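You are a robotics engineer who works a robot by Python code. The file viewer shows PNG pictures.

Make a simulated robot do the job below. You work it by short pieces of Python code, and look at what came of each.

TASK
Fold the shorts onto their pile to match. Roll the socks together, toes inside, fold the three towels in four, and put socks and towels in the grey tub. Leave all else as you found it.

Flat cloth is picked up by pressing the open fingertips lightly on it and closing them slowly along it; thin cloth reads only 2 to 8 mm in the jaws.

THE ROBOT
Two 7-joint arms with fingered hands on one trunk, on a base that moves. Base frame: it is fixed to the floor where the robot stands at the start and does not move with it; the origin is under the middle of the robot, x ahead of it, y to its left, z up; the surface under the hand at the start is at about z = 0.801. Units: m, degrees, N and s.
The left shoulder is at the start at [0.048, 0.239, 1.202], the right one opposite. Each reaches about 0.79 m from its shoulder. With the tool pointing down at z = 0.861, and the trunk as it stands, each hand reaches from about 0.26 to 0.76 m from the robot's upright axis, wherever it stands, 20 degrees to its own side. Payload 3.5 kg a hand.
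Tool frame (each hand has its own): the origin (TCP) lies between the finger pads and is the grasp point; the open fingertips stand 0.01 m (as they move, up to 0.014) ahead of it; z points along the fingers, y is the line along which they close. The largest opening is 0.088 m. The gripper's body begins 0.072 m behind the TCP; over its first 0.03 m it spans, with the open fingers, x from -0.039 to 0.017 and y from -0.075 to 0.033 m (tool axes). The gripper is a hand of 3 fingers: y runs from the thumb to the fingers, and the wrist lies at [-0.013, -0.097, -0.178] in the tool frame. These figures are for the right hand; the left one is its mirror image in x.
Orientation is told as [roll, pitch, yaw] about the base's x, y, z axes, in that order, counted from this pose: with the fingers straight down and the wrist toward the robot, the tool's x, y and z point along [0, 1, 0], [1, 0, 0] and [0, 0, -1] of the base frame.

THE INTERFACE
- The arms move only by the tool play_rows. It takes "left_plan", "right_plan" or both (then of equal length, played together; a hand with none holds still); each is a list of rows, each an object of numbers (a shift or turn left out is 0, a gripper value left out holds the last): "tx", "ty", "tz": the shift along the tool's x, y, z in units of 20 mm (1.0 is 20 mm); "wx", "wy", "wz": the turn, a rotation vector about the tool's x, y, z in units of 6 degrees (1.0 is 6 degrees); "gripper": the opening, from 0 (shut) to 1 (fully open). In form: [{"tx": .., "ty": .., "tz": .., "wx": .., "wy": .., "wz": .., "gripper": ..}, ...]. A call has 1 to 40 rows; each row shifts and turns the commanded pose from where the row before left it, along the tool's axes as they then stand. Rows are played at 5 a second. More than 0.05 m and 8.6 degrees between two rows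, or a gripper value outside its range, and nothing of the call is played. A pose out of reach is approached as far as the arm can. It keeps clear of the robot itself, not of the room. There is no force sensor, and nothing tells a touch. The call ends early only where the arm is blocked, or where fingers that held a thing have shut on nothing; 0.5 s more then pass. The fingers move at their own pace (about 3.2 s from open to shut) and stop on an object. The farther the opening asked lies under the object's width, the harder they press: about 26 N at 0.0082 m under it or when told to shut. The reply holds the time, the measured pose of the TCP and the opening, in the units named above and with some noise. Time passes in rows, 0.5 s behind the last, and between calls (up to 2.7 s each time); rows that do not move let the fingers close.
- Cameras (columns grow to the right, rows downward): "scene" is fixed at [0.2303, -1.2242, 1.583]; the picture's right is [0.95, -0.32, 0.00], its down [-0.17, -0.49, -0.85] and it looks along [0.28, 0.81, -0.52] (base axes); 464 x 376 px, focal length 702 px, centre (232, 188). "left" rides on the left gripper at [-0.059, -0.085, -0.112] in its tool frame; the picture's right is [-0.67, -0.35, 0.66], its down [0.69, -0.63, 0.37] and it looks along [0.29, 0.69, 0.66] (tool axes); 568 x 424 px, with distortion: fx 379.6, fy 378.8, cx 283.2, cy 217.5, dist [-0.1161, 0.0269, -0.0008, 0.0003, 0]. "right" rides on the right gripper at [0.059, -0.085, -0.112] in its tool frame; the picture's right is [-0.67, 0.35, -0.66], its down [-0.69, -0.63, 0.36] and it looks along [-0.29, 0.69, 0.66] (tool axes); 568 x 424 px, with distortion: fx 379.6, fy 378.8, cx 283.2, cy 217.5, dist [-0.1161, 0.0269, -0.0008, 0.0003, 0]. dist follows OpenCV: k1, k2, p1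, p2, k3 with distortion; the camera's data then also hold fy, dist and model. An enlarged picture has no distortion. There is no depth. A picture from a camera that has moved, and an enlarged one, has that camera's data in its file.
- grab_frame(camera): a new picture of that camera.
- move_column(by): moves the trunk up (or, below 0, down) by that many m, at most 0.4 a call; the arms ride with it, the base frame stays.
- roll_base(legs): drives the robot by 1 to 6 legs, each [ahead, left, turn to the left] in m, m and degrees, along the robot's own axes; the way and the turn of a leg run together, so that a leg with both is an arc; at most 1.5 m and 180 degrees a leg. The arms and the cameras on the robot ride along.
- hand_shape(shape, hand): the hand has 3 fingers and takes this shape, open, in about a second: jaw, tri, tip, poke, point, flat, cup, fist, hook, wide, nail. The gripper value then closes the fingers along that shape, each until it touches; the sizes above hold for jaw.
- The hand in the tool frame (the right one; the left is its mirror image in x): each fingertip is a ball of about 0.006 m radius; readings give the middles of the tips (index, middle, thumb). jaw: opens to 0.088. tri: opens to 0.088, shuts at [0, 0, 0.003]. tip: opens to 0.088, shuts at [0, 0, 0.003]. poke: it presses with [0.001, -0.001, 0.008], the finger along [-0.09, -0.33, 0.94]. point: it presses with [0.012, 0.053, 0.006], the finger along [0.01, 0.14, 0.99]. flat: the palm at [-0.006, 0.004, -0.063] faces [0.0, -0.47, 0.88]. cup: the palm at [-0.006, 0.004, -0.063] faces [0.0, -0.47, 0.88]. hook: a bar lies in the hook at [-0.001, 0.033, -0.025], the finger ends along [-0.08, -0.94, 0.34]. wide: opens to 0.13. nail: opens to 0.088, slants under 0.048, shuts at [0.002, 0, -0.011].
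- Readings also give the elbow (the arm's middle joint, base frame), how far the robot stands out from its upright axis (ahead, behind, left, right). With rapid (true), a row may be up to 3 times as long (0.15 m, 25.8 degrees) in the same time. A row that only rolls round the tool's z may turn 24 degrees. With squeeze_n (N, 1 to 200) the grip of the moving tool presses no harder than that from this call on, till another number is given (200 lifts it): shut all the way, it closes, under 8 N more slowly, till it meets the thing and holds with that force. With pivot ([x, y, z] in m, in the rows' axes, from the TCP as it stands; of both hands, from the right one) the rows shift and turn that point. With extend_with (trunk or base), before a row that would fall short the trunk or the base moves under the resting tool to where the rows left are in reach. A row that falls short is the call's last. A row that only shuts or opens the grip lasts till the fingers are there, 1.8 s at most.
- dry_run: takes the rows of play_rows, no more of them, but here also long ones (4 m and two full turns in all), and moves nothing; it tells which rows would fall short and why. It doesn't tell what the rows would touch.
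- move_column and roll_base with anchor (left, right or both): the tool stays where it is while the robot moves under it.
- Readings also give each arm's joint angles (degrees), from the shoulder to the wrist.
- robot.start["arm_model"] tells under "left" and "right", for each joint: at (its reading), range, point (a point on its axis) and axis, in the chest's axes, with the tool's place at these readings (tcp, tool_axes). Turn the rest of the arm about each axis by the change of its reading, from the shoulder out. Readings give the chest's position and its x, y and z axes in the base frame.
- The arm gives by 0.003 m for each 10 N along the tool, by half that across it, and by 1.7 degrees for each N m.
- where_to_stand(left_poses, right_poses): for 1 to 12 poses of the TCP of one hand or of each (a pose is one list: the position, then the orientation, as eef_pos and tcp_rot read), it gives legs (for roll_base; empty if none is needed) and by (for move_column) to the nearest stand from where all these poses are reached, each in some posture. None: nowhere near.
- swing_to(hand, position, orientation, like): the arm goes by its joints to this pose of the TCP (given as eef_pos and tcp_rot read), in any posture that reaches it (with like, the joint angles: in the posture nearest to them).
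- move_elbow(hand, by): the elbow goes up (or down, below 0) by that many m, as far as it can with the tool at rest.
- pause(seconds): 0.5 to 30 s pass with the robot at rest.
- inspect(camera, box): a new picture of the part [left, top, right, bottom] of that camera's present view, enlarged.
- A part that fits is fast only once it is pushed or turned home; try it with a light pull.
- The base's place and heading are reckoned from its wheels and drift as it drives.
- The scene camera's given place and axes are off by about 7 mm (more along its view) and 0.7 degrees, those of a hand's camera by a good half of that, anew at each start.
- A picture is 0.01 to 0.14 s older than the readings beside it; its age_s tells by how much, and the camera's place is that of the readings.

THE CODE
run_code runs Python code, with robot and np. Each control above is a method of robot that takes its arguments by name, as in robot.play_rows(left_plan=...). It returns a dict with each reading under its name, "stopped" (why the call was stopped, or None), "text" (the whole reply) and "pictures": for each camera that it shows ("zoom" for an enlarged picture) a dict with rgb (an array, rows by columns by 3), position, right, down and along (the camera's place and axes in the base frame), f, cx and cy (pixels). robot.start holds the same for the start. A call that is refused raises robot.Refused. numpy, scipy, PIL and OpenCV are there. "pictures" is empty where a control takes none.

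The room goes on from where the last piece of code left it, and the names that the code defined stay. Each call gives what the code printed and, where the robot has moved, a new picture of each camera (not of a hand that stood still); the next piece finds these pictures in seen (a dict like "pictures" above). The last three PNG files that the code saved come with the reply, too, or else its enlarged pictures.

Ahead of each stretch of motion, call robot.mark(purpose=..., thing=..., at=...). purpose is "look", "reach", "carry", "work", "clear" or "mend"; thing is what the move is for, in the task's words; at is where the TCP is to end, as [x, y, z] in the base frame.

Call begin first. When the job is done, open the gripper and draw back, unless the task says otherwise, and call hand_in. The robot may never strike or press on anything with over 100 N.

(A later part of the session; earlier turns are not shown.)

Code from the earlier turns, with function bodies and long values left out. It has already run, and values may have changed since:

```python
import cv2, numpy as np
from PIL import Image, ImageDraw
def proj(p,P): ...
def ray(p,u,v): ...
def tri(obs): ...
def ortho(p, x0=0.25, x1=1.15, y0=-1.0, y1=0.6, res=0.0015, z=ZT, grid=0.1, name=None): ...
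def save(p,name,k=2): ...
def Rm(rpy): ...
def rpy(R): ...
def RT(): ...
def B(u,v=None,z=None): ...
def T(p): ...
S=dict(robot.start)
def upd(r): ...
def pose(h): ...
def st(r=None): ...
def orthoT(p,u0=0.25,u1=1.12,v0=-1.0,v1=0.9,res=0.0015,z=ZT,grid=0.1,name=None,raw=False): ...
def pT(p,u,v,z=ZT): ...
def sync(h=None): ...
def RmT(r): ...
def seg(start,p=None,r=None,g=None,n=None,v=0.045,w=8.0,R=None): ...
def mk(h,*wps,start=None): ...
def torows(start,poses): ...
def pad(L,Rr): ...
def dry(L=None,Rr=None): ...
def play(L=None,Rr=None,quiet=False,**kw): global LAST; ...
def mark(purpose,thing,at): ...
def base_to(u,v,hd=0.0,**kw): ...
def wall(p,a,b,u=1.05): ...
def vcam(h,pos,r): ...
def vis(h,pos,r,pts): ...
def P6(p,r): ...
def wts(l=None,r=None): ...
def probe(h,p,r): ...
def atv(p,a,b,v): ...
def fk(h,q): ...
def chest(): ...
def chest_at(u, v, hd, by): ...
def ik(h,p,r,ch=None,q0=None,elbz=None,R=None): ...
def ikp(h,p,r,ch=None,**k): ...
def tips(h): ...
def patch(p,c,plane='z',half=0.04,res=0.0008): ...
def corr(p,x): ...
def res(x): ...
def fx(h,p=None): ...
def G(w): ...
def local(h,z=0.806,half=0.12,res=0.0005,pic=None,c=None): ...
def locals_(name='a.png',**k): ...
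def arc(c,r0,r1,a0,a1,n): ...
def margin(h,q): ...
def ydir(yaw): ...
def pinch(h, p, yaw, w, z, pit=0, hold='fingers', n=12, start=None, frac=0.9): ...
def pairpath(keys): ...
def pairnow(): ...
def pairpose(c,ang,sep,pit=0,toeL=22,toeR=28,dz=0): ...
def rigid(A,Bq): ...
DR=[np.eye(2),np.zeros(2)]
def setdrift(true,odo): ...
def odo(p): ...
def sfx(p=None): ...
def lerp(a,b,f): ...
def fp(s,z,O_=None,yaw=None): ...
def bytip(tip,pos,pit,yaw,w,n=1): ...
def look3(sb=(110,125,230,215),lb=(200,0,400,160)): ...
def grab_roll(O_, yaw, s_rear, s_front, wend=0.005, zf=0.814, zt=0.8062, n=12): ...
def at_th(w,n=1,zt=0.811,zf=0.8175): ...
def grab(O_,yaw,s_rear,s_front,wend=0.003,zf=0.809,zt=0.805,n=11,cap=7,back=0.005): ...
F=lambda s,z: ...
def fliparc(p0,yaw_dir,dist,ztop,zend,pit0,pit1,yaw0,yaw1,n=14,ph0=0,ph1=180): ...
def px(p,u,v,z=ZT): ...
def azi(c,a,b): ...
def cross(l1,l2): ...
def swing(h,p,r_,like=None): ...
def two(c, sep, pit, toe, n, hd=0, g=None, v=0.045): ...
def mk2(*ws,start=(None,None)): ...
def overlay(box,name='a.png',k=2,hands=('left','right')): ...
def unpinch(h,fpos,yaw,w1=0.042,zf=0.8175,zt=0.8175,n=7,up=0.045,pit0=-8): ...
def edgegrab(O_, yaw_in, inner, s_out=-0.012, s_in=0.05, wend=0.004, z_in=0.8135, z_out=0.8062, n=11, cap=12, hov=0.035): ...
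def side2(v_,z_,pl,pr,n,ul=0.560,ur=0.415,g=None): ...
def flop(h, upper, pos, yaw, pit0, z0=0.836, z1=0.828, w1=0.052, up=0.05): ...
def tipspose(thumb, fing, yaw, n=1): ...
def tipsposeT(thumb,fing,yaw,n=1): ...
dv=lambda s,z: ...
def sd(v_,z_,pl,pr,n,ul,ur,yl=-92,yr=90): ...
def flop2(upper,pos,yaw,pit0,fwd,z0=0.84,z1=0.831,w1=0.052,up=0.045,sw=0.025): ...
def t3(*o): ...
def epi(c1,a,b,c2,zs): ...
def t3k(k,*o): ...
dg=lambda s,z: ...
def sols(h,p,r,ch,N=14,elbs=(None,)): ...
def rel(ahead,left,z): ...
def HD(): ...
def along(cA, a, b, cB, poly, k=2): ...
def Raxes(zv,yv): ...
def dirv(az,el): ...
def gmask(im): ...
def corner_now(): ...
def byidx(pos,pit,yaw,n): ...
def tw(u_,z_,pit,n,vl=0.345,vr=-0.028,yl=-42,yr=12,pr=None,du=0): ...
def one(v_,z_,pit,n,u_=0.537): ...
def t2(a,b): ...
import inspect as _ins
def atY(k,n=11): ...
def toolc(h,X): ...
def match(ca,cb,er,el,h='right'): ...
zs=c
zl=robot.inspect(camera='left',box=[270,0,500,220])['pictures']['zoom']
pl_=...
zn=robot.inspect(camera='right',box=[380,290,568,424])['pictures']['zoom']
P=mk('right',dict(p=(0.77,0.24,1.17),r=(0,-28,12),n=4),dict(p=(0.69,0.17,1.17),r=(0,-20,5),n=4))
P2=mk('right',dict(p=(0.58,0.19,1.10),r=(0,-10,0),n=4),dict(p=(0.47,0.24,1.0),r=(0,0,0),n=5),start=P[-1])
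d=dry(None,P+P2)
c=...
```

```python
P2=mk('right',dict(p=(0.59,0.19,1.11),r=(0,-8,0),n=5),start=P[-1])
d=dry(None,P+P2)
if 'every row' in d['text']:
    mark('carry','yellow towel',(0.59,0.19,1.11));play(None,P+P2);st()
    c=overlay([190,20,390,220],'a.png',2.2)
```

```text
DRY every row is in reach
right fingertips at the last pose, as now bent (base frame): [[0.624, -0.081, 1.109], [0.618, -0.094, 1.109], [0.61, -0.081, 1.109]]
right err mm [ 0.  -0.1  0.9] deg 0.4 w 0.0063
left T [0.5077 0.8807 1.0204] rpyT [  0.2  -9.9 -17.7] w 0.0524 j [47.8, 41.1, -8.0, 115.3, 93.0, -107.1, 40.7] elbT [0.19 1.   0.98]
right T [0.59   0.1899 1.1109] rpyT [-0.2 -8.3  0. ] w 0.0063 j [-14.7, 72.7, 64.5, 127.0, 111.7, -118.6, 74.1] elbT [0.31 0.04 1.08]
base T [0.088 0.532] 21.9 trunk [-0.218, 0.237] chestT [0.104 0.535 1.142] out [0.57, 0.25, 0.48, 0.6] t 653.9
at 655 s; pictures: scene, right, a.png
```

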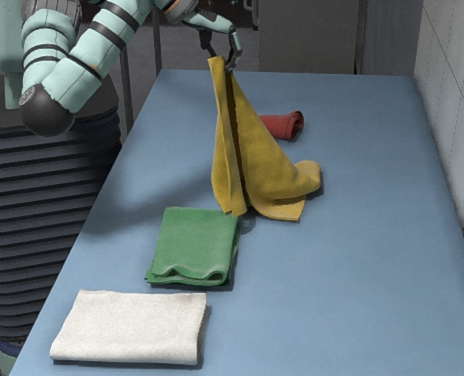

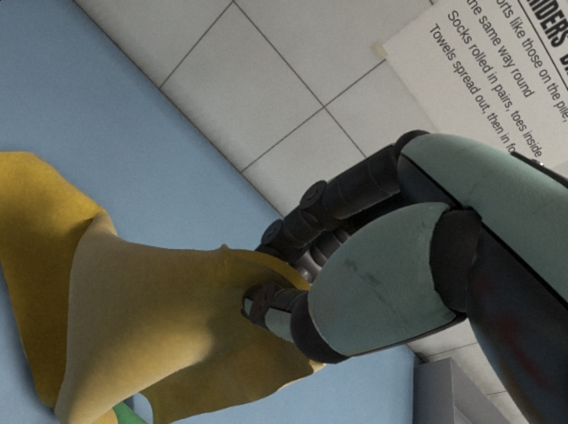

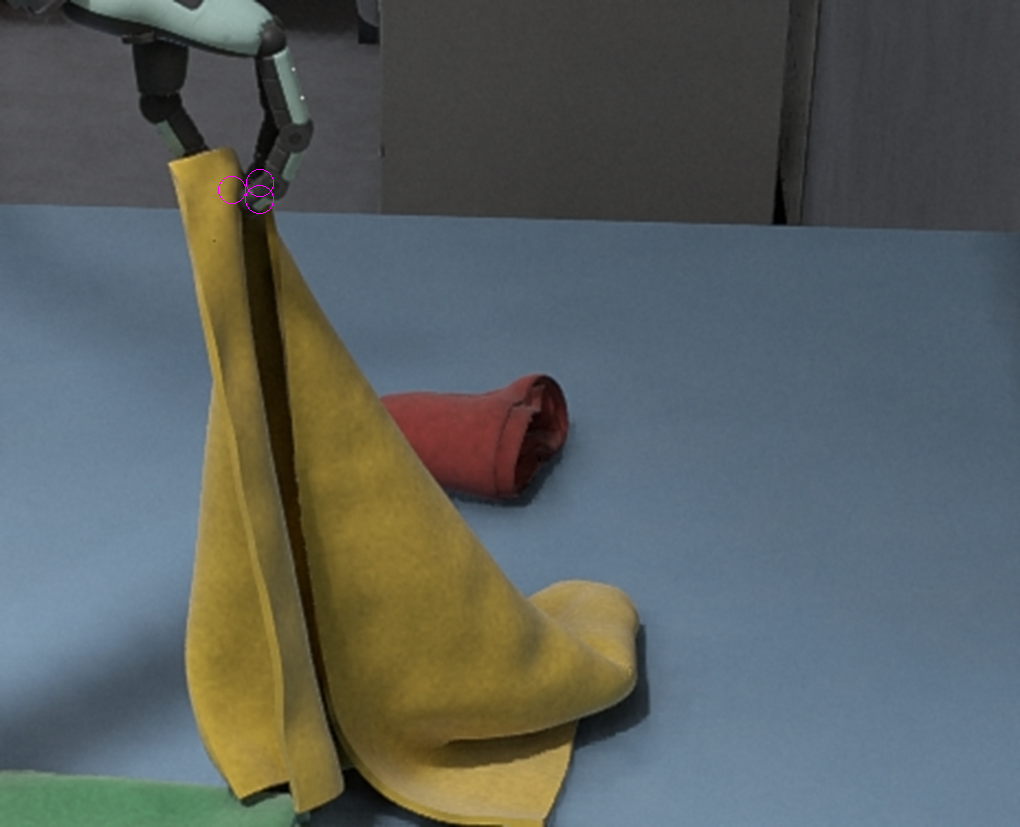

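```python
c=overlay([225,130,345,230],'a.png',2.2)
Image.fromarray(orthoT(c,0.55,0.9,0.08,0.48,res=0.0005,z=0.806,grid=0.05)).save('b.png')
for (bu,bv,hd,by) in[(0.09,0.24,-8,-0.06),(0.09,0.24,-12,-0.06),(0.09,0.24,-5,-0.12)]:
    ch=chest_at(bu,bv,hd,by);print(bu,bv,hd,by)
    ikp('left',(0.725,0.195,0.812),(0,3,-80),ch,elbz=0.9);ikp('left',(0.725,0.195,0.812),(0,3,-60),ch,elbz=0.9)
    ikp('right',(0.47,0.25,0.98),(0,0,15),ch,elbz=0.9)
```

```text
0.09 0.24 -8 -0.06
left (0.725, 0.195, 0.812) (0, 3, -80) err 0.1 0.0 q [ 67.   3.   5.  44.  63. -96. -31.] elbow [0.453 0.384 0.985]
left (0.725, 0.195, 0.812) (0, 3, -60) err 0.0 0.0 q [ 60.   1.   1.  58.  53. -91.  -9.] elbow [0.431 0.39  0.952]
right (0.47, 0.25, 0.98) (0, 0, 15) err 108.4 19.1 q [-64. 145.  84. 139.  70. -49. 103.] elbow [ 0.286 -0.213  1.258]
0.09 0.24 -12 -0.06
left (0.725, 0.195, 0.812) (0, 3, -80) err 0.0 0.0 q [  61.    6.    6.   53.   65. -101.  -26.] elbow [0.455 0.384 0.961]
left (0.725, 0.195, 0.812) (0, 3, -60) err 0.0 0.0 q [ 55.   5.   1.  65.  55. -95.  -5.] elbow [0.436 0.392 0.935]
right (0.47, 0.25, 0.98) (0, 0, 15) err 125.7 20.6 q [-64. 145.  85. 139.  67. -45. 100.] elbow [ 0.254 -0.226  1.258]
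0.09 0.24 -5 -0.12
left (0.725, 0.195, 0.812) (0, 3, -80) err 0.0 0.0 q [  72.    5.   -4.   59.   75. -109.  -13.] elbow [0.473 0.402 0.914]
left (0.725, 0.195, 0.812) (0, 3, -60) err 0.0 0.0 q [ 68.  12. -18.  70.  72. -98.  11.] elbow [0.472 0.437 0.902]
right (0.47, 0.25, 0.98) (0, 0, 15) err 74.9 16.2 q [-49. 145.  90. 139.  90. -60. 105.] elbow [ 0.33  -0.191  1.218]
at 657 s; pictures: a.png, b.png
```

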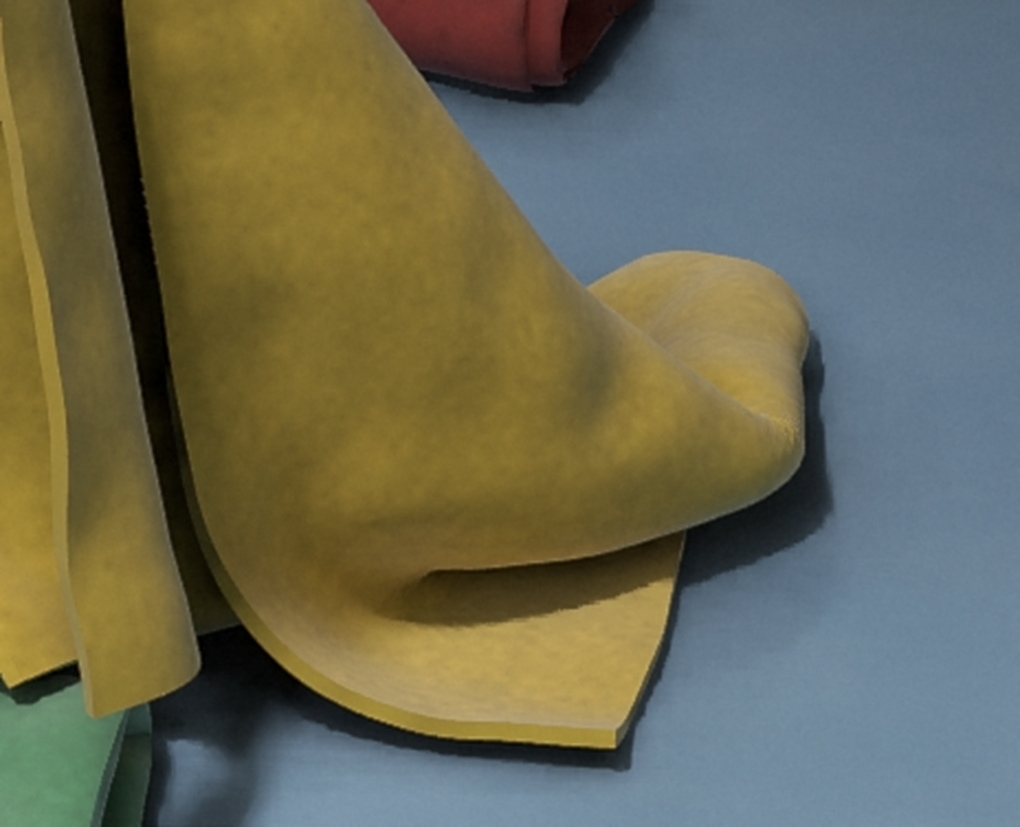

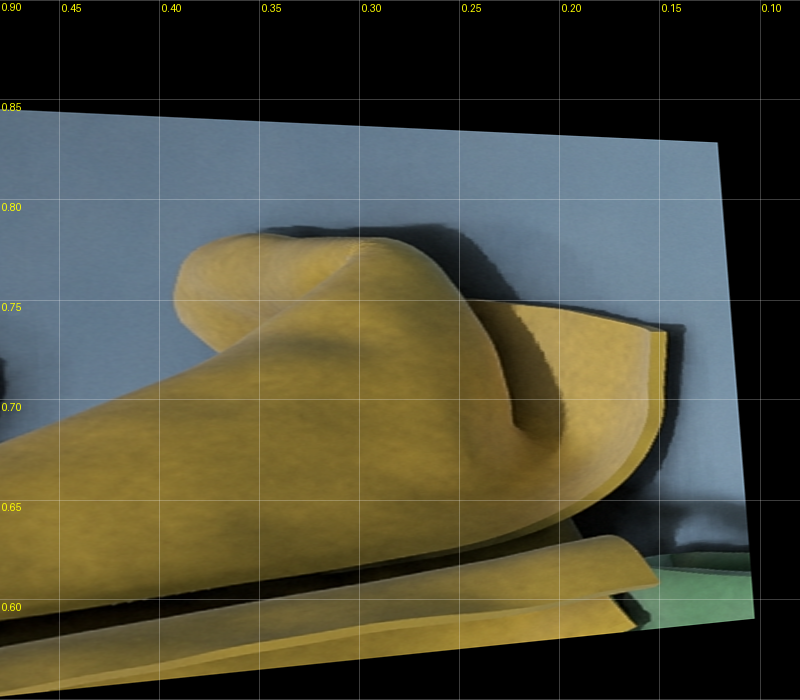

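```python
for (bu,bv,hd,by) in[(0.07,0.30,-8,-0.06),(0.07,0.30,-8,-0.12),(0.09,0.32,0,-0.12),(0.04,0.32,-15,-0.12),(0.09,0.26,0,-0.06)]:
    ch=chest_at(bu,bv,hd,by);print(bu,bv,hd,by)
    ikp('left',(0.703,0.172,0.812),(0,3,-70),ch,elbz=0.9)
    for p,r in[((0.52,0.25,0.98),(0,0,25)),((0.52,0.25,0.98),(0,0,50)),((0.59,0.19,1.11),(0,-8,0))]:
        ikp('right',p,r,ch,elbz=0.9)
```

```text
0.07 0.3 -8 -0.06
left (0.703, 0.172, 0.812) (0, 3, -70) err 0.2 0.0 q [ 76.  -4.   2.  29.  51. -77. -24.] elbow [0.434 0.396 1.021]
right (0.52, 0.25, 0.98) (0, 0, 25) err 83.2 13.5 q [-64. 145.  80. 128.  72. -39.  80.] elbow [ 0.266 -0.154  1.256]
right (0.52, 0.25, 0.98) (0, 0, 50) err 0.0 0.0 q [  52.   -5.  -10.  113.   94. -156.   57.] elbow [0.324 0.095 0.919]
right (0.59, 0.19, 1.11) (0, -8, 0) err 58.5 13.2 q [-59. 145.  90. 116.  86. -61.  93.] elbow [ 0.261 -0.147  1.276]
0.07 0.3 -8 -0.12
left (0.703, 0.172, 0.812) (0, 3, -70) err 0.0 0.0 q [ 74.   0.  -5.  56.  62. -99.  -3.] elbow [0.454 0.412 0.92 ]
right (0.52, 0.25, 0.98) (0, 0, 25) err 56.4 11.8 q [-57. 145.  90. 127.  89. -52.  78.] elbow [ 0.296 -0.15   1.195]
right (0.52, 0.25, 0.98) (0, 0, 50) err 0.0 0.0 q [  70.   10.  -16.  117.  119. -160.   83.] elbow [0.404 0.037 0.91 ]
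right (0.59, 0.19, 1.11) (0, -8, 0) err 45.7 11.4 q [-42. 145.  90. 113. 101. -70.  91.] elbow [ 0.277 -0.137  1.235]
0.09 0.32 0 -0.12
left (0.703, 0.172, 0.812) (0, 3, -70) err 0.1 0.0 q [ 84. -11.  -3.  39.  53. -89. -10.] elbow [0.447 0.416 0.961]
right (0.52, 0.25, 0.98) (0, 0, 25) err 7.2 1.8 q [-54. 145.  91. 130.  97. -71.  90.] elbow [ 0.374 -0.092  1.202]
right (0.52, 0.25, 0.98) (0, 0, 50) err 0.0 0.0 q [-64. 144.  98. 124. 106. -61.  52.] elbow [ 0.378 -0.105  1.177]
right (0.59, 0.19, 1.11) (0, -8, 0) err 0.6 0.2 q [-47. 145.  99. 112. 112. -98. 104.] elbow [ 0.362 -0.086  1.226]
0.04 0.32 -15 -0.12
left (0.703, 0.172, 0.812) (0, 3, -70) err 0.0 0.0 q [ 74.   5.  -0.  54.  61. -98.  -4.] elbow [0.45  0.409 0.925]
right (0.52, 0.25, 0.98) (0, 0, 25) err 90.4 16.4 q [-59. 145.  90. 124.  85. -41.  67.] elbow [ 0.212 -0.157  1.187]
right (0.52, 0.25, 0.98) (0, 0, 50) err 0.0 0.0 q [  73.   -3.  -10.  104.  108. -160.   66.] elbow [0.344 0.084 0.912]
right (0.59, 0.19, 1.11) (0, -8, 0) err 81.7 17.6 q [-46. 145.  90. 111.  93. -55.  82.] elbow [ 0.198 -0.143  1.225]
0.09 0.26 0 -0.06
left (0.703, 0.172, 0.812) (0, 3, -70) err 0.1 0.0 q [ 76.  -8.  -0.  30.  53. -79. -26.] elbow [0.427 0.384 1.019]
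right (0.52, 0.25, 0.98) (0, 0, 25) err 64.9 12.0 q [-64. 145.  81. 131.  73. -49.  92.] elbow [ 0.348 -0.162  1.256]
right (0.52, 0.25, 0.98) (0, 0, 50) err 0.0 0.0 q [  50.    2.  -15.  122.  101. -161.   74.] elbow [0.37  0.057 0.911]
right (0.59, 0.19, 1.11) (0, -8, 0) err 38.1 9.6 q [-56. 145.  90. 119.  93. -75. 105.] elbow [ 0.337 -0.154  1.285]
at 657 s; pictures: none, as the robot has not moved
```

```python
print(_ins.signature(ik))
q0=np.array(S['right_joints'] if 'right_joints' in S else [-14.7, 72.7, 64.5, 127.0, 111.7, -118.6, 74.1],float)
for p,r in[((0.55,0.24,0.99),(0,-15,45)),((0.56,0.24,0.99),(0,-25,35)),((0.55,0.24,0.99),(0,-5,55))]:
    dry(None,mk('right',dict(p=p,r=r,n=7)))
    q=q0
    for f in(0,0.33,0.66,1):
        bu,bv,hd=np.array([0.088,0.532,21.9])*(1-f)+np.array([0.07,0.29,-8])*f
        q=ikp('right',p,r,chest_at(bu,bv,hd,-0.06),q0=q)
    ikp('right',p,r,chest_at(0.07,0.29,-8,-0.10),q0=q)
```

```text
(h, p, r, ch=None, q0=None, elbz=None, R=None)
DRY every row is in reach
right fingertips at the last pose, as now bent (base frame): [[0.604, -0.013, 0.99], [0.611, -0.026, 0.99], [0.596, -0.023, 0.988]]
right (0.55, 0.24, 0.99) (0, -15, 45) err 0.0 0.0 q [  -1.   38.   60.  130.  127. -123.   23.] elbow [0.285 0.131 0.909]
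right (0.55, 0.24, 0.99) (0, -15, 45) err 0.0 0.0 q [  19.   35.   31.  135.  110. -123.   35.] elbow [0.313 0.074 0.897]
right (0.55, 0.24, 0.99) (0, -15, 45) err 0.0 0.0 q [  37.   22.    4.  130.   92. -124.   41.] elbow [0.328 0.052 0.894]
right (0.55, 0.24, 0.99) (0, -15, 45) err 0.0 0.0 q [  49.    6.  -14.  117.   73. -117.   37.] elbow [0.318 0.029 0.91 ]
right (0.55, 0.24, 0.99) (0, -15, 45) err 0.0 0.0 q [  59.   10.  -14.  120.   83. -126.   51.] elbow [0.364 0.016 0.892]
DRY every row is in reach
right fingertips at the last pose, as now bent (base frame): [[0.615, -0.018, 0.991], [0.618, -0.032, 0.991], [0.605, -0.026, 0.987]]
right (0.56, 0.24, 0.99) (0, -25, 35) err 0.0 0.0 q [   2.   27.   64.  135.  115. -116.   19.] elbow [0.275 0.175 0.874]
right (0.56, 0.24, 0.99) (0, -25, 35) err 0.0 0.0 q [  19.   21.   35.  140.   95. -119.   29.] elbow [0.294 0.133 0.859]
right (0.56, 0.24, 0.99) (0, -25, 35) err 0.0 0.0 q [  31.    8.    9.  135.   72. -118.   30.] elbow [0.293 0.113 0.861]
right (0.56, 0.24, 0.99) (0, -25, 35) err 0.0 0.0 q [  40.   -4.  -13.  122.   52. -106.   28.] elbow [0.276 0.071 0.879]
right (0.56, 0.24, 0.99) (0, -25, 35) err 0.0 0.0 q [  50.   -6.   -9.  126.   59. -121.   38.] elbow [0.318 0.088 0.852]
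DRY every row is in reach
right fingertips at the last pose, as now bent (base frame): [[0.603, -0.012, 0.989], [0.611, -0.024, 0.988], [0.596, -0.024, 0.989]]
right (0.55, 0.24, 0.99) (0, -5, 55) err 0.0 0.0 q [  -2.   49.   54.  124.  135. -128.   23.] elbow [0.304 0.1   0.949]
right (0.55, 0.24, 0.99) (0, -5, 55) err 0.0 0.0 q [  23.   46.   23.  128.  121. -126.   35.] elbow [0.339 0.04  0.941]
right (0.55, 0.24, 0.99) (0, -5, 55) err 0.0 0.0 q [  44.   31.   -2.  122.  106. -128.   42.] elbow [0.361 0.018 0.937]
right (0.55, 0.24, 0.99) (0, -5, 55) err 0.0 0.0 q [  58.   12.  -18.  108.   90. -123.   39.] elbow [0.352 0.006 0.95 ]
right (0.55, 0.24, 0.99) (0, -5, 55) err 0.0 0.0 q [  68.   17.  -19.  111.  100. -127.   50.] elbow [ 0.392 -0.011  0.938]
at 657 s; pictures: scene
```

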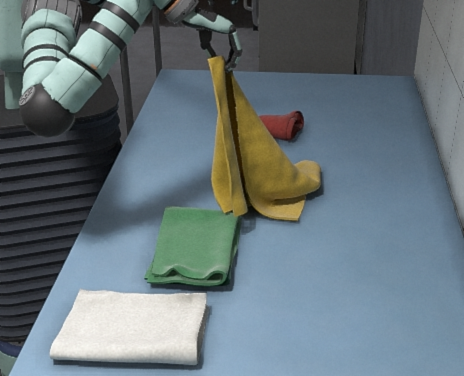

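```python
P=mk('right',dict(p=(0.555,0.25,1.085),r=(0,-6,28),n=4),dict(p=(0.53,0.265,1.0),r=(0,-5,55),n=5))
d=dry(None,P)
q=q0
for f in(0,0.33,0.66,1):
    bu,bv,hd=np.array([0.088,0.532,21.9])*(1-f)+np.array([0.07,0.29,-8])*f
    q=ikp('right',(0.53,0.265,1.0),(0,-5,55),chest_at(bu,bv,hd,-0.06),q0=q)
if 'every row' in d['text']:
    mark('carry','yellow towel',(0.53,0.265,1.0));play(None,P);st()
    c=overlay([190,90,350,230],'a.png',2.2)
```

```text
DRY every row is in reach
right fingertips at the last pose, as now bent (base frame): [[0.595, 0.02, 0.999], [0.604, 0.007, 0.998], [0.588, 0.008, 0.999]]
right (0.53, 0.265, 1.0) (0, -5, 55) err 0.0 0.0 q [  -4.   50.   54.  131.  135. -125.   28.] elbow [0.299 0.093 0.955]
right (0.53, 0.265, 1.0) (0, -5, 55) err 0.0 0.0 q [  24.   49.   20.  133.  120. -123.   42.] elbow [0.343 0.034 0.951]
right (0.53, 0.265, 1.0) (0, -5, 55) err 0.0 0.0 q [  47.   33.   -7.  126.  106. -126.   49.] elbow [0.37  0.016 0.948]
right (0.53, 0.265, 1.0) (0, -5, 55) err 0.0 0.0 q [  60.   12.  -23.  111.   90. -122.   46.] elbow [0.36  0.007 0.959]
right err mm [ 0.3 -0.4  0.7] deg 0.2 w 0.0055
left T [0.5079 0.8806 1.0203] rpyT [  0.1  -9.9 -17.7] w 0.0524 j [47.6, 40.9, -8.1, 115.2, 92.8, -107.0, 40.5] elbT [0.19 1.   0.98]
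right T [0.5303 0.2646 1.0007] rpyT [-0.2 -5.1 55. ] w 0.0055 j [-6.5, 50.1, 52.4, 131.1, 131.6, -120.2, 24.7] elbT [0.29 0.09 0.96]
base T [0.088 0.532] 21.9 trunk [-0.218, 0.237] chestT [0.104 0.535 1.143] out [0.57, 0.25, 0.47, 0.56] t 658.9
at 660 s; pictures: scene, right, a.png
```

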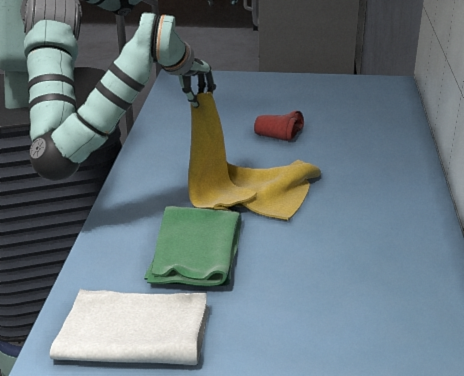

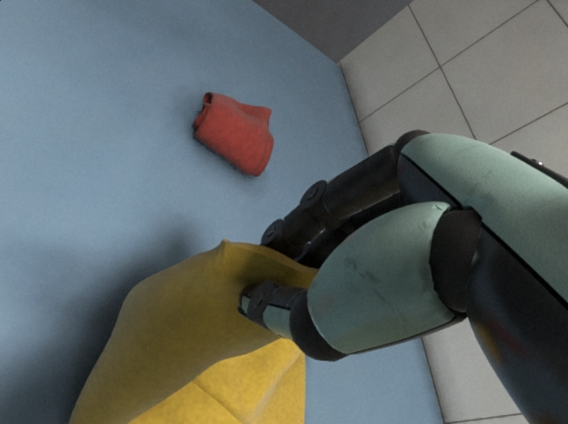

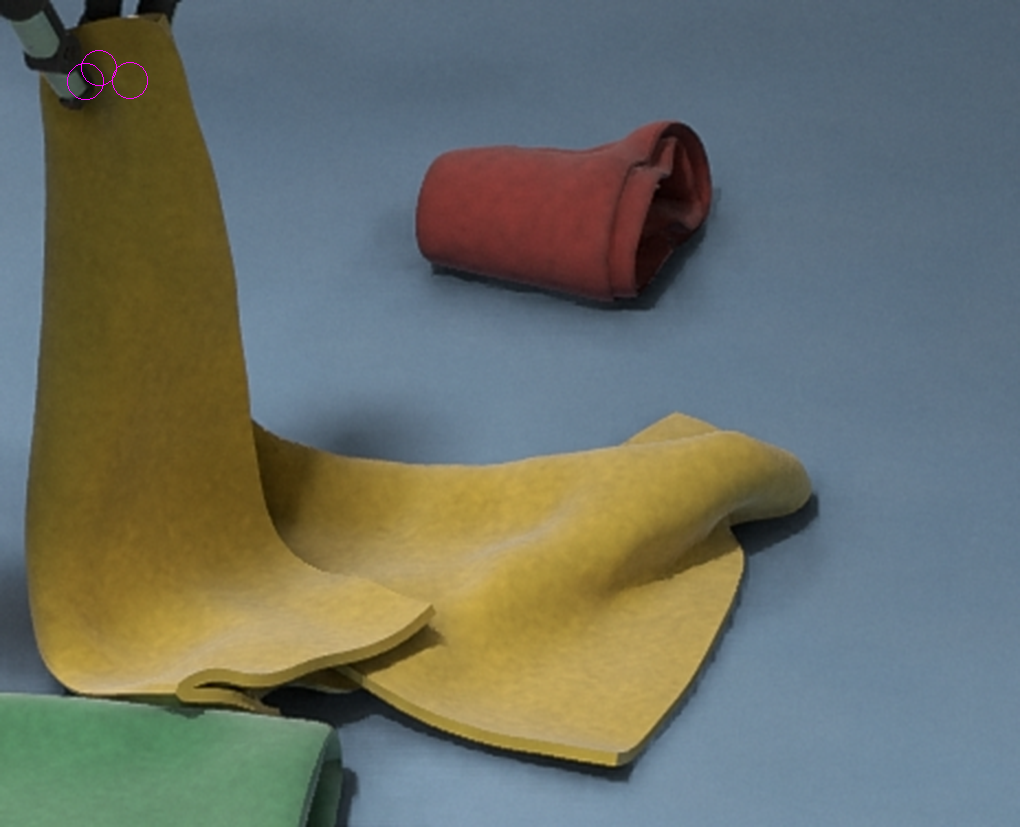

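```python
mark('reach','yellow towel',(0.61,0.38,1.02))
r=base_to(0.07,0.29,-8,anchor='right');st()
c=overlay([190,120,350,250],'a.png',2.2)
Image.fromarray(orthoT(c,0.5,0.85,0.08,0.43,res=0.0005,z=0.806,grid=0.05)).save('b.png')
pl_=robot.grab_frame(camera='left')['pictures']['left'];save(pl_,'l.png',2)
```

```text
left T [0.6126 0.3671 1.0205] rpyT [  0.2  -9.9 -48.4] w 0.0524 j [47.8, 41.2, -8.0, 115.5, 93.0, -107.1, 40.8] elbT [0.4  0.64 0.98]
right T [0.5301 0.2489 1.0009] rpyT [ 0.1 -5.3 54.3] w 0.0055 j [61.7, 20.6, -29.8, 110.9, 89.6, -109.6, 44.3] elbT [ 0.36 -0.04  0.99]
base T [0.073 0.28 ] -8.4 trunk [-0.217, 0.237] chestT [0.09  0.276 1.142] out [0.57, 0.26, 0.48, 0.34] t 665.2
at 666 s; pictures: scene, right, left, a.png, b.png, l.png
```

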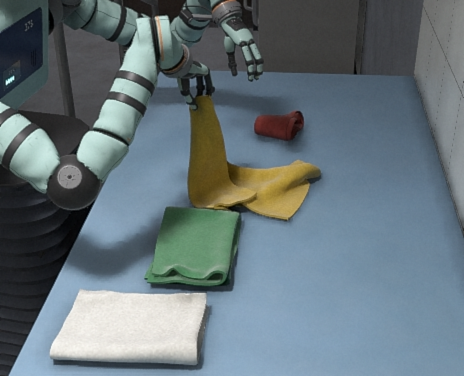

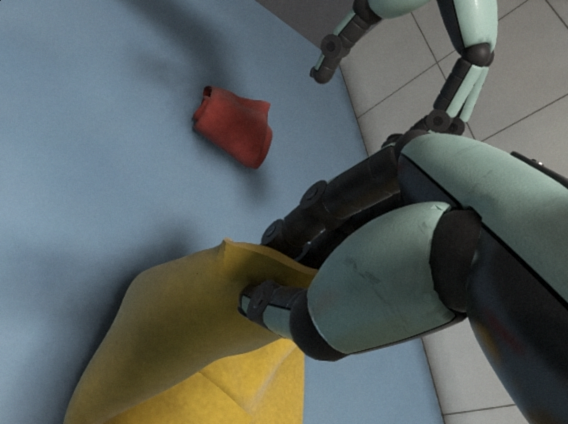

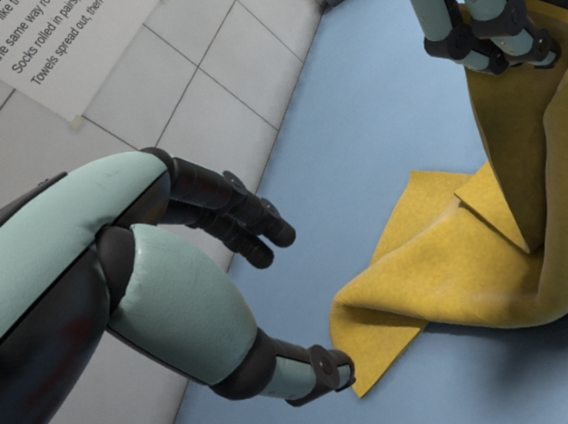

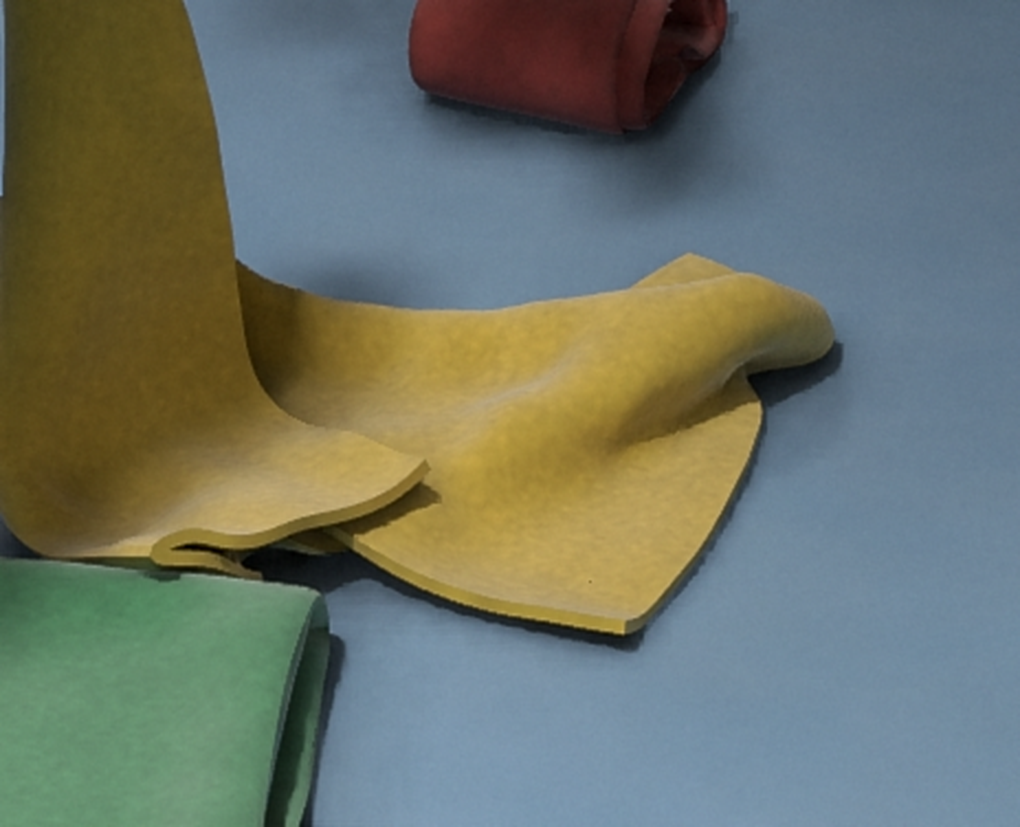

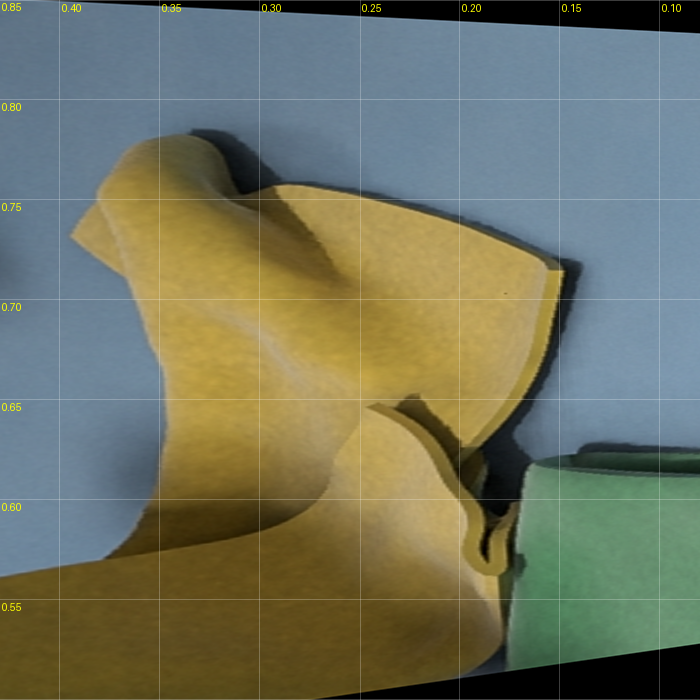

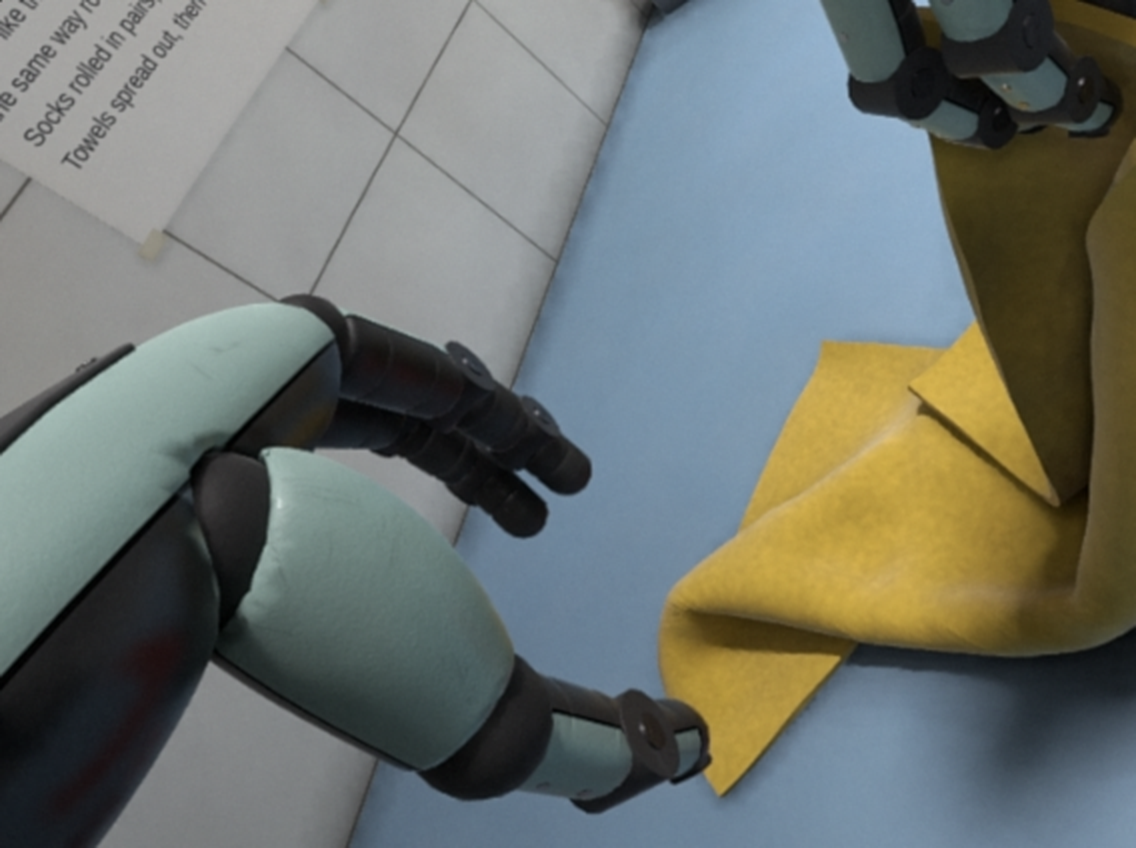

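```python
cl_=fx('left',pl_)
print('left cam Y1',pT(cl_,822/2,342/2,0.8065),pT(cl_,940/2,348/2,0.8065),'Y4',pT(cl_,721/2,796/2,0.8065))
print('scene Y1',pT(c,625/2.2,621/2.2,0.8065),'Y4',pT(c,690/2.2,253/2.2,0.8065))
print(DR)
Image.fromarray(orthoT(cl_,0.5,0.85,0.08,0.43,res=0.0005,z=0.8065,grid=0.05)).save('b.png')
c2=overlay([150,0,290,115],'a.png',2.2)
```

```text
left cam Y1 [0.7226 0.1414 0.8065] [0.6511 0.1646 0.8065] Y4 [0.7338 0.3938 0.8065]
scene Y1 [0.715  0.1545 0.8065] Y4 [0.7324 0.3931 0.8065]
[array([[ 0.99984085,  0.01784045],
       [-0.01784045,  0.99984085]]), array([0.0058344 , 0.00933818])]
at 666 s; pictures: b.png, a.png
```

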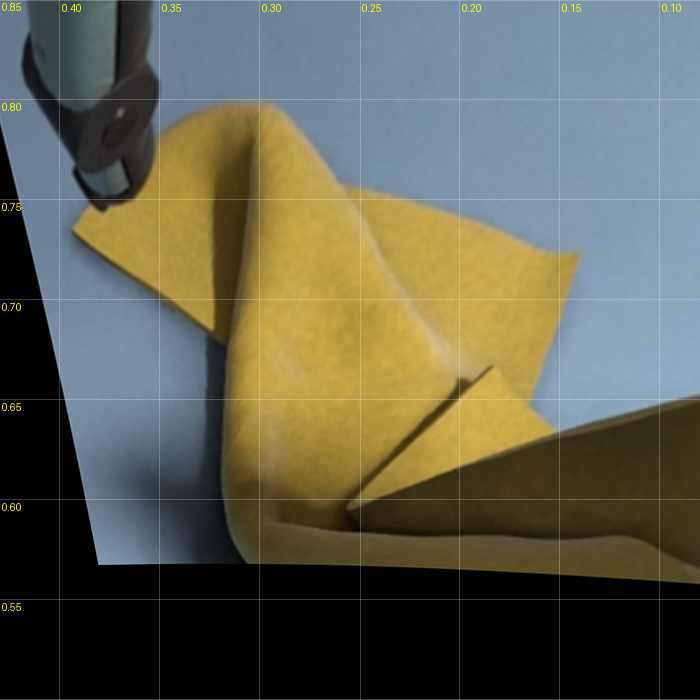

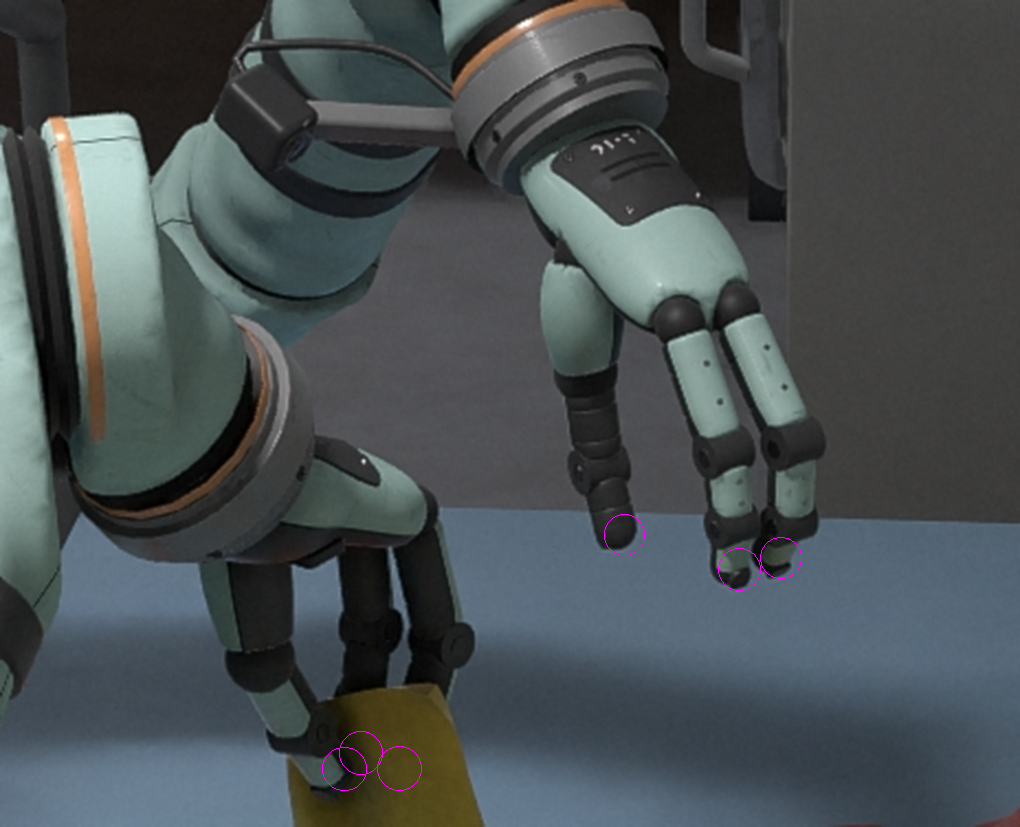

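```python
OY1=(0.686,0.1565)
EG=edgegrab(OY1,88,'thumb',s_out=-0.014,s_in=0.051,z_in=0.8100,z_out=0.8066,hov=0.04)
print(EG[0],EG[1])
L=mk('left',dict(p=(0.68,0.27,0.95),r=(0,-4,-70),n=4),{**EG[0],'n':4})
Rr=mk('right',dict(p=(0.52,0.225,0.99),r=(0,-5,55),n=len(L)))
L2=mk('left',*EG[1:],start=L[-1])
d=dry(L+L2,Rr+[Rr[-1]]*len(L2))
```

```text
{'p': array([0.68664172, 0.17487637, 0.85129589]), 'r': (0, np.float64(2.9983783746172894), -92), 'g': 0.6022727272727274, 'n': 3} {'p': array([0.68664172, 0.17487637, 0.81129589]), 'r': (0, np.float64(2.9983783746172894), -92), 'g': 0.6022727272727274, 'n': 4}
DRY every row is in reach
left fingertips at the last pose, as now bent (base frame): [[0.686, -0.143, 0.801], [0.699, -0.149, 0.801], [0.72, -0.09, 0.815]]
right fingertips at the last pose, as now bent (base frame): [[0.569, -0.012, 0.987], [0.577, -0.025, 0.987], [0.561, -0.022, 0.988]]
at 666 s; pictures: scene
```

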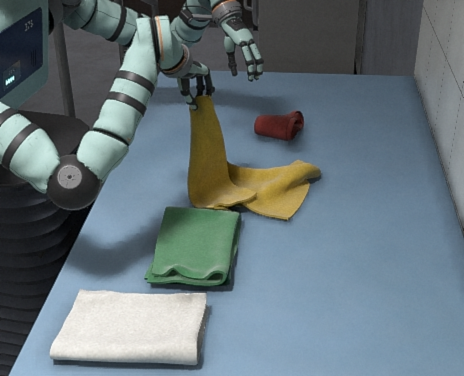

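```python
mark('reach','yellow towel',EG[1]['p']);play(L,Rr);st()
pl_=robot.grab_frame(camera='left')['pictures']['left'];save(pl_,'l.png',2)
Image.fromarray(local('left',z=0.808,half=0.1,pic=pl_)).resize((900,900)).save('b.png')
c=overlay([190,100,350,240],'a.png',2.2)
```

```text
left err mm [ 0.   0.1 -0.6] deg 0.2 w 0.0538
right err mm [ 0.4  0.1 -0.3] deg 0.3 w 0.0055
left T [0.6867 0.175  0.8507] rpyT [ -0.1   3.1 -92.1] w 0.0538 j [77.2, 5.8, -20.4, 31.0, 87.1, -89.9, -35.8] elbT [0.45 0.41 1.05]
right T [0.5204 0.2251 0.9897] rpyT [-0.2 -4.9 55.2] w 0.0055 j [58.4, 24.2, -28.8, 114.6, 91.6, -109.4, 42.5] elbT [ 0.35 -0.06  0.98]
base T [0.073 0.28 ] -8.4 trunk [-0.217, 0.237] chestT [0.091 0.275 1.142] out [0.68, 0.26, 0.31, 0.37] t 668.0
at 669 s; pictures: scene, right, left, l.png, b.png, a.png
```

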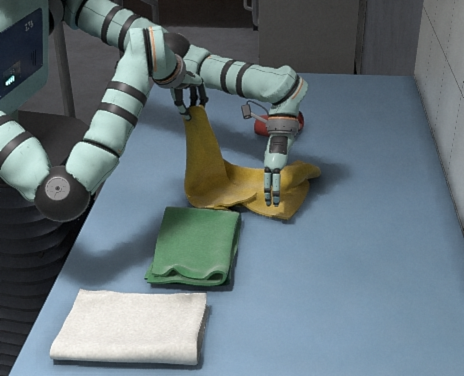

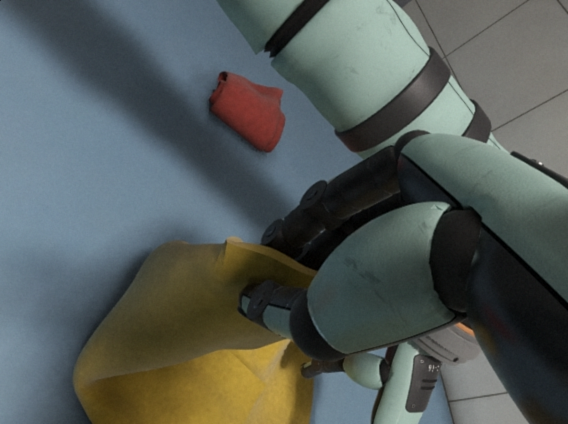

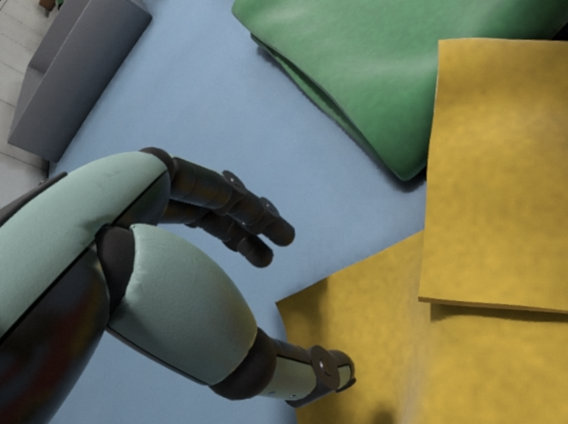

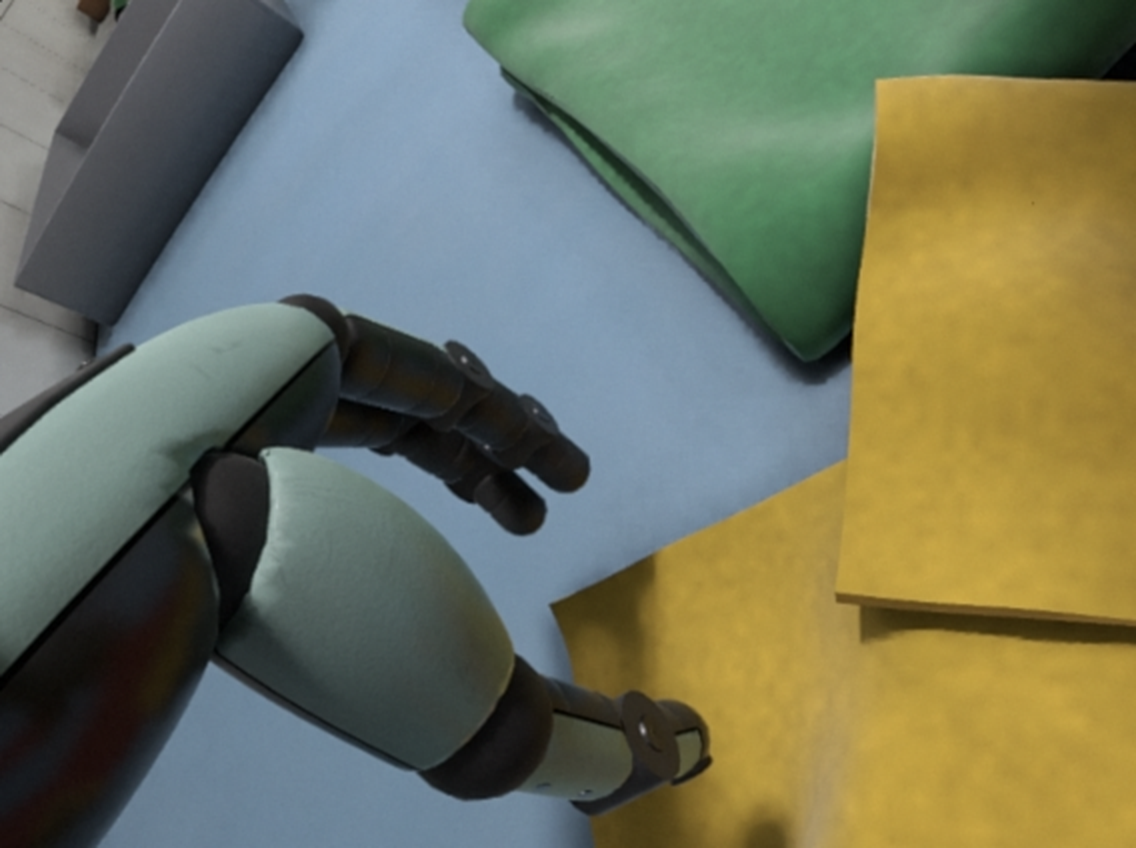

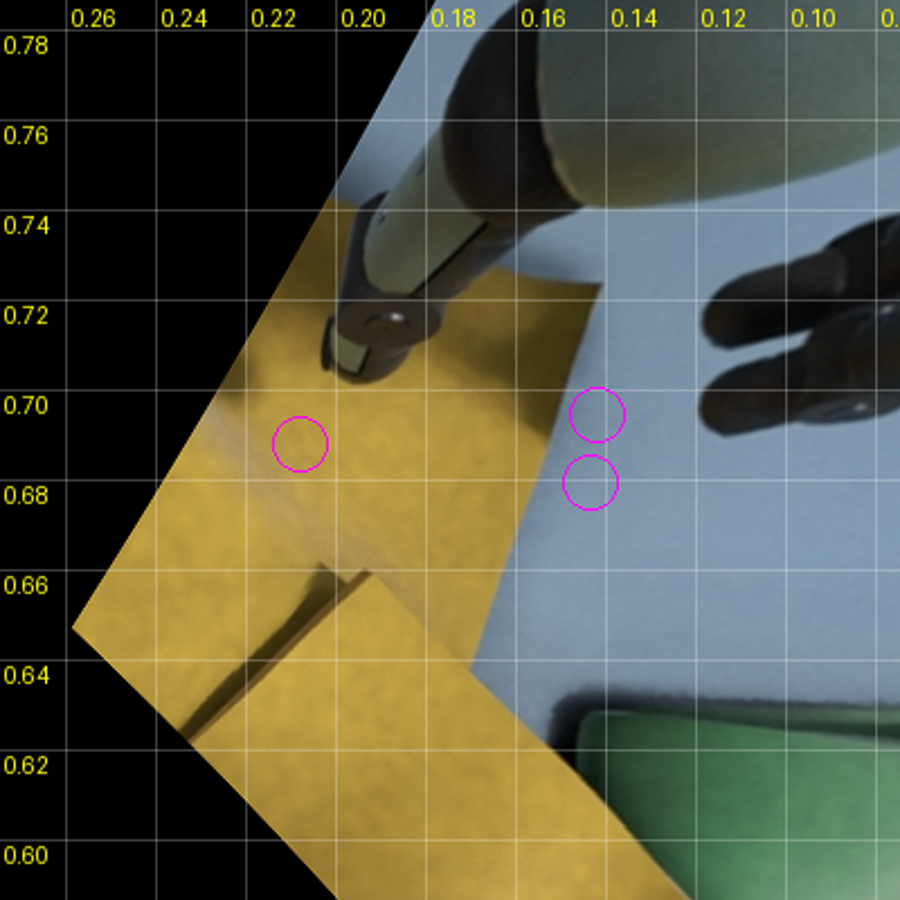

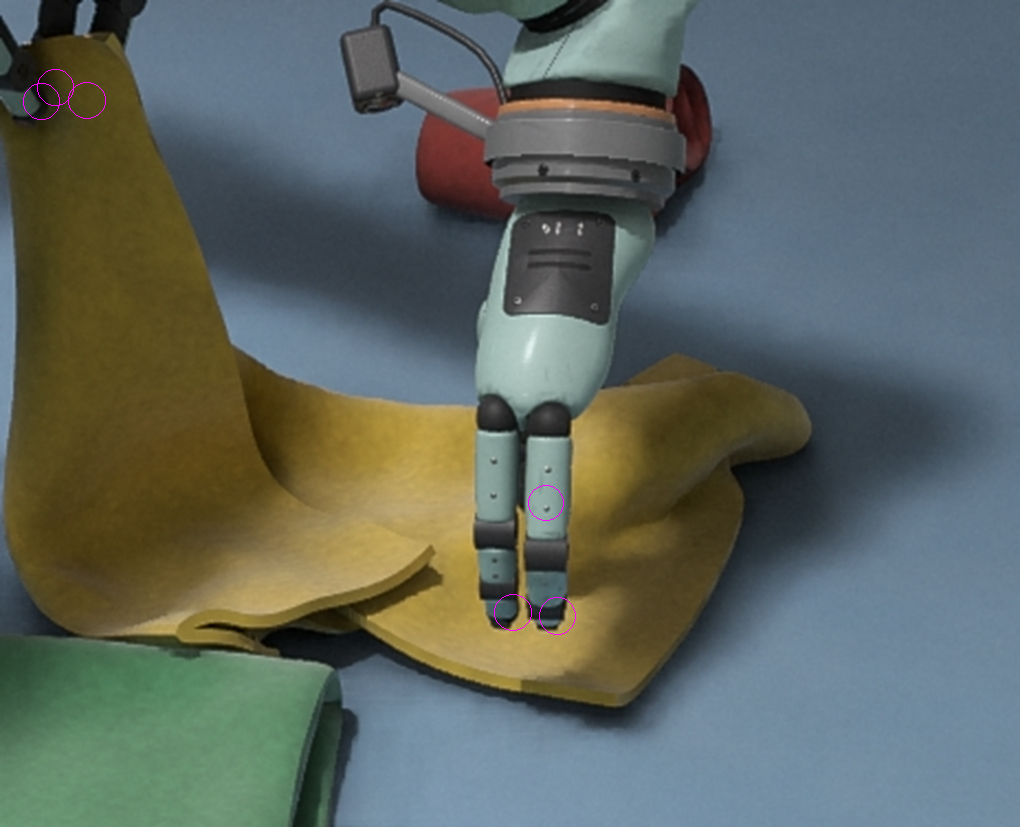

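```python
EG=edgegrab((0.686,0.1545),88,'thumb',s_out=-0.015,s_in=0.050,z_in=0.8098,z_out=0.8066,hov=0.04)
play(mk('left',*EG[1:]));print(S['left_grip_width'])
pe=EG[-2]['p']
mark('carry','yellow towel',pe+np.array([0,0.01,0.06]))
play(mk('left',dict(p=pe+np.array([0,0.01,0.06]),r=(0,0,-88),g=G(0.001),n=4)));st()
zl=robot.inspect(camera='left',box=[200,170,440,400])['pictures']['zoom'];save(zl,'l.png',2)
c=overlay([190,100,350,240],'a.png',2.2)
```

```text
left err mm [-0.8  1.4  0.9] deg 0.3 w 0.0078
0.0078
left err mm [0.2 0.7 0.3] deg 0.4 w 0.0047
left T [0.6875 0.2031 0.8714] rpyT [ -0.2   0.1 -87.7] w 0.0047 j [70.2, 13.1, -22.9, 48.4, 91.9, -92.8, -24.8] elbT [0.45 0.45 1.02]
right T [0.5207 0.2254 0.9896] rpyT [-0.2 -4.8 55.2] w 0.0055 j [58.3, 24.1, -28.8, 114.5, 91.5, -109.4, 42.4] elbT [ 0.35 -0.06  0.98]
base T [0.073 0.28 ] -8.4 trunk [-0.217, 0.237] chestT [0.091 0.276 1.142] out [0.67, 0.26, 0.31, 0.37] t 674.0
at 674 s; pictures: scene, left, l.png, a.png
```

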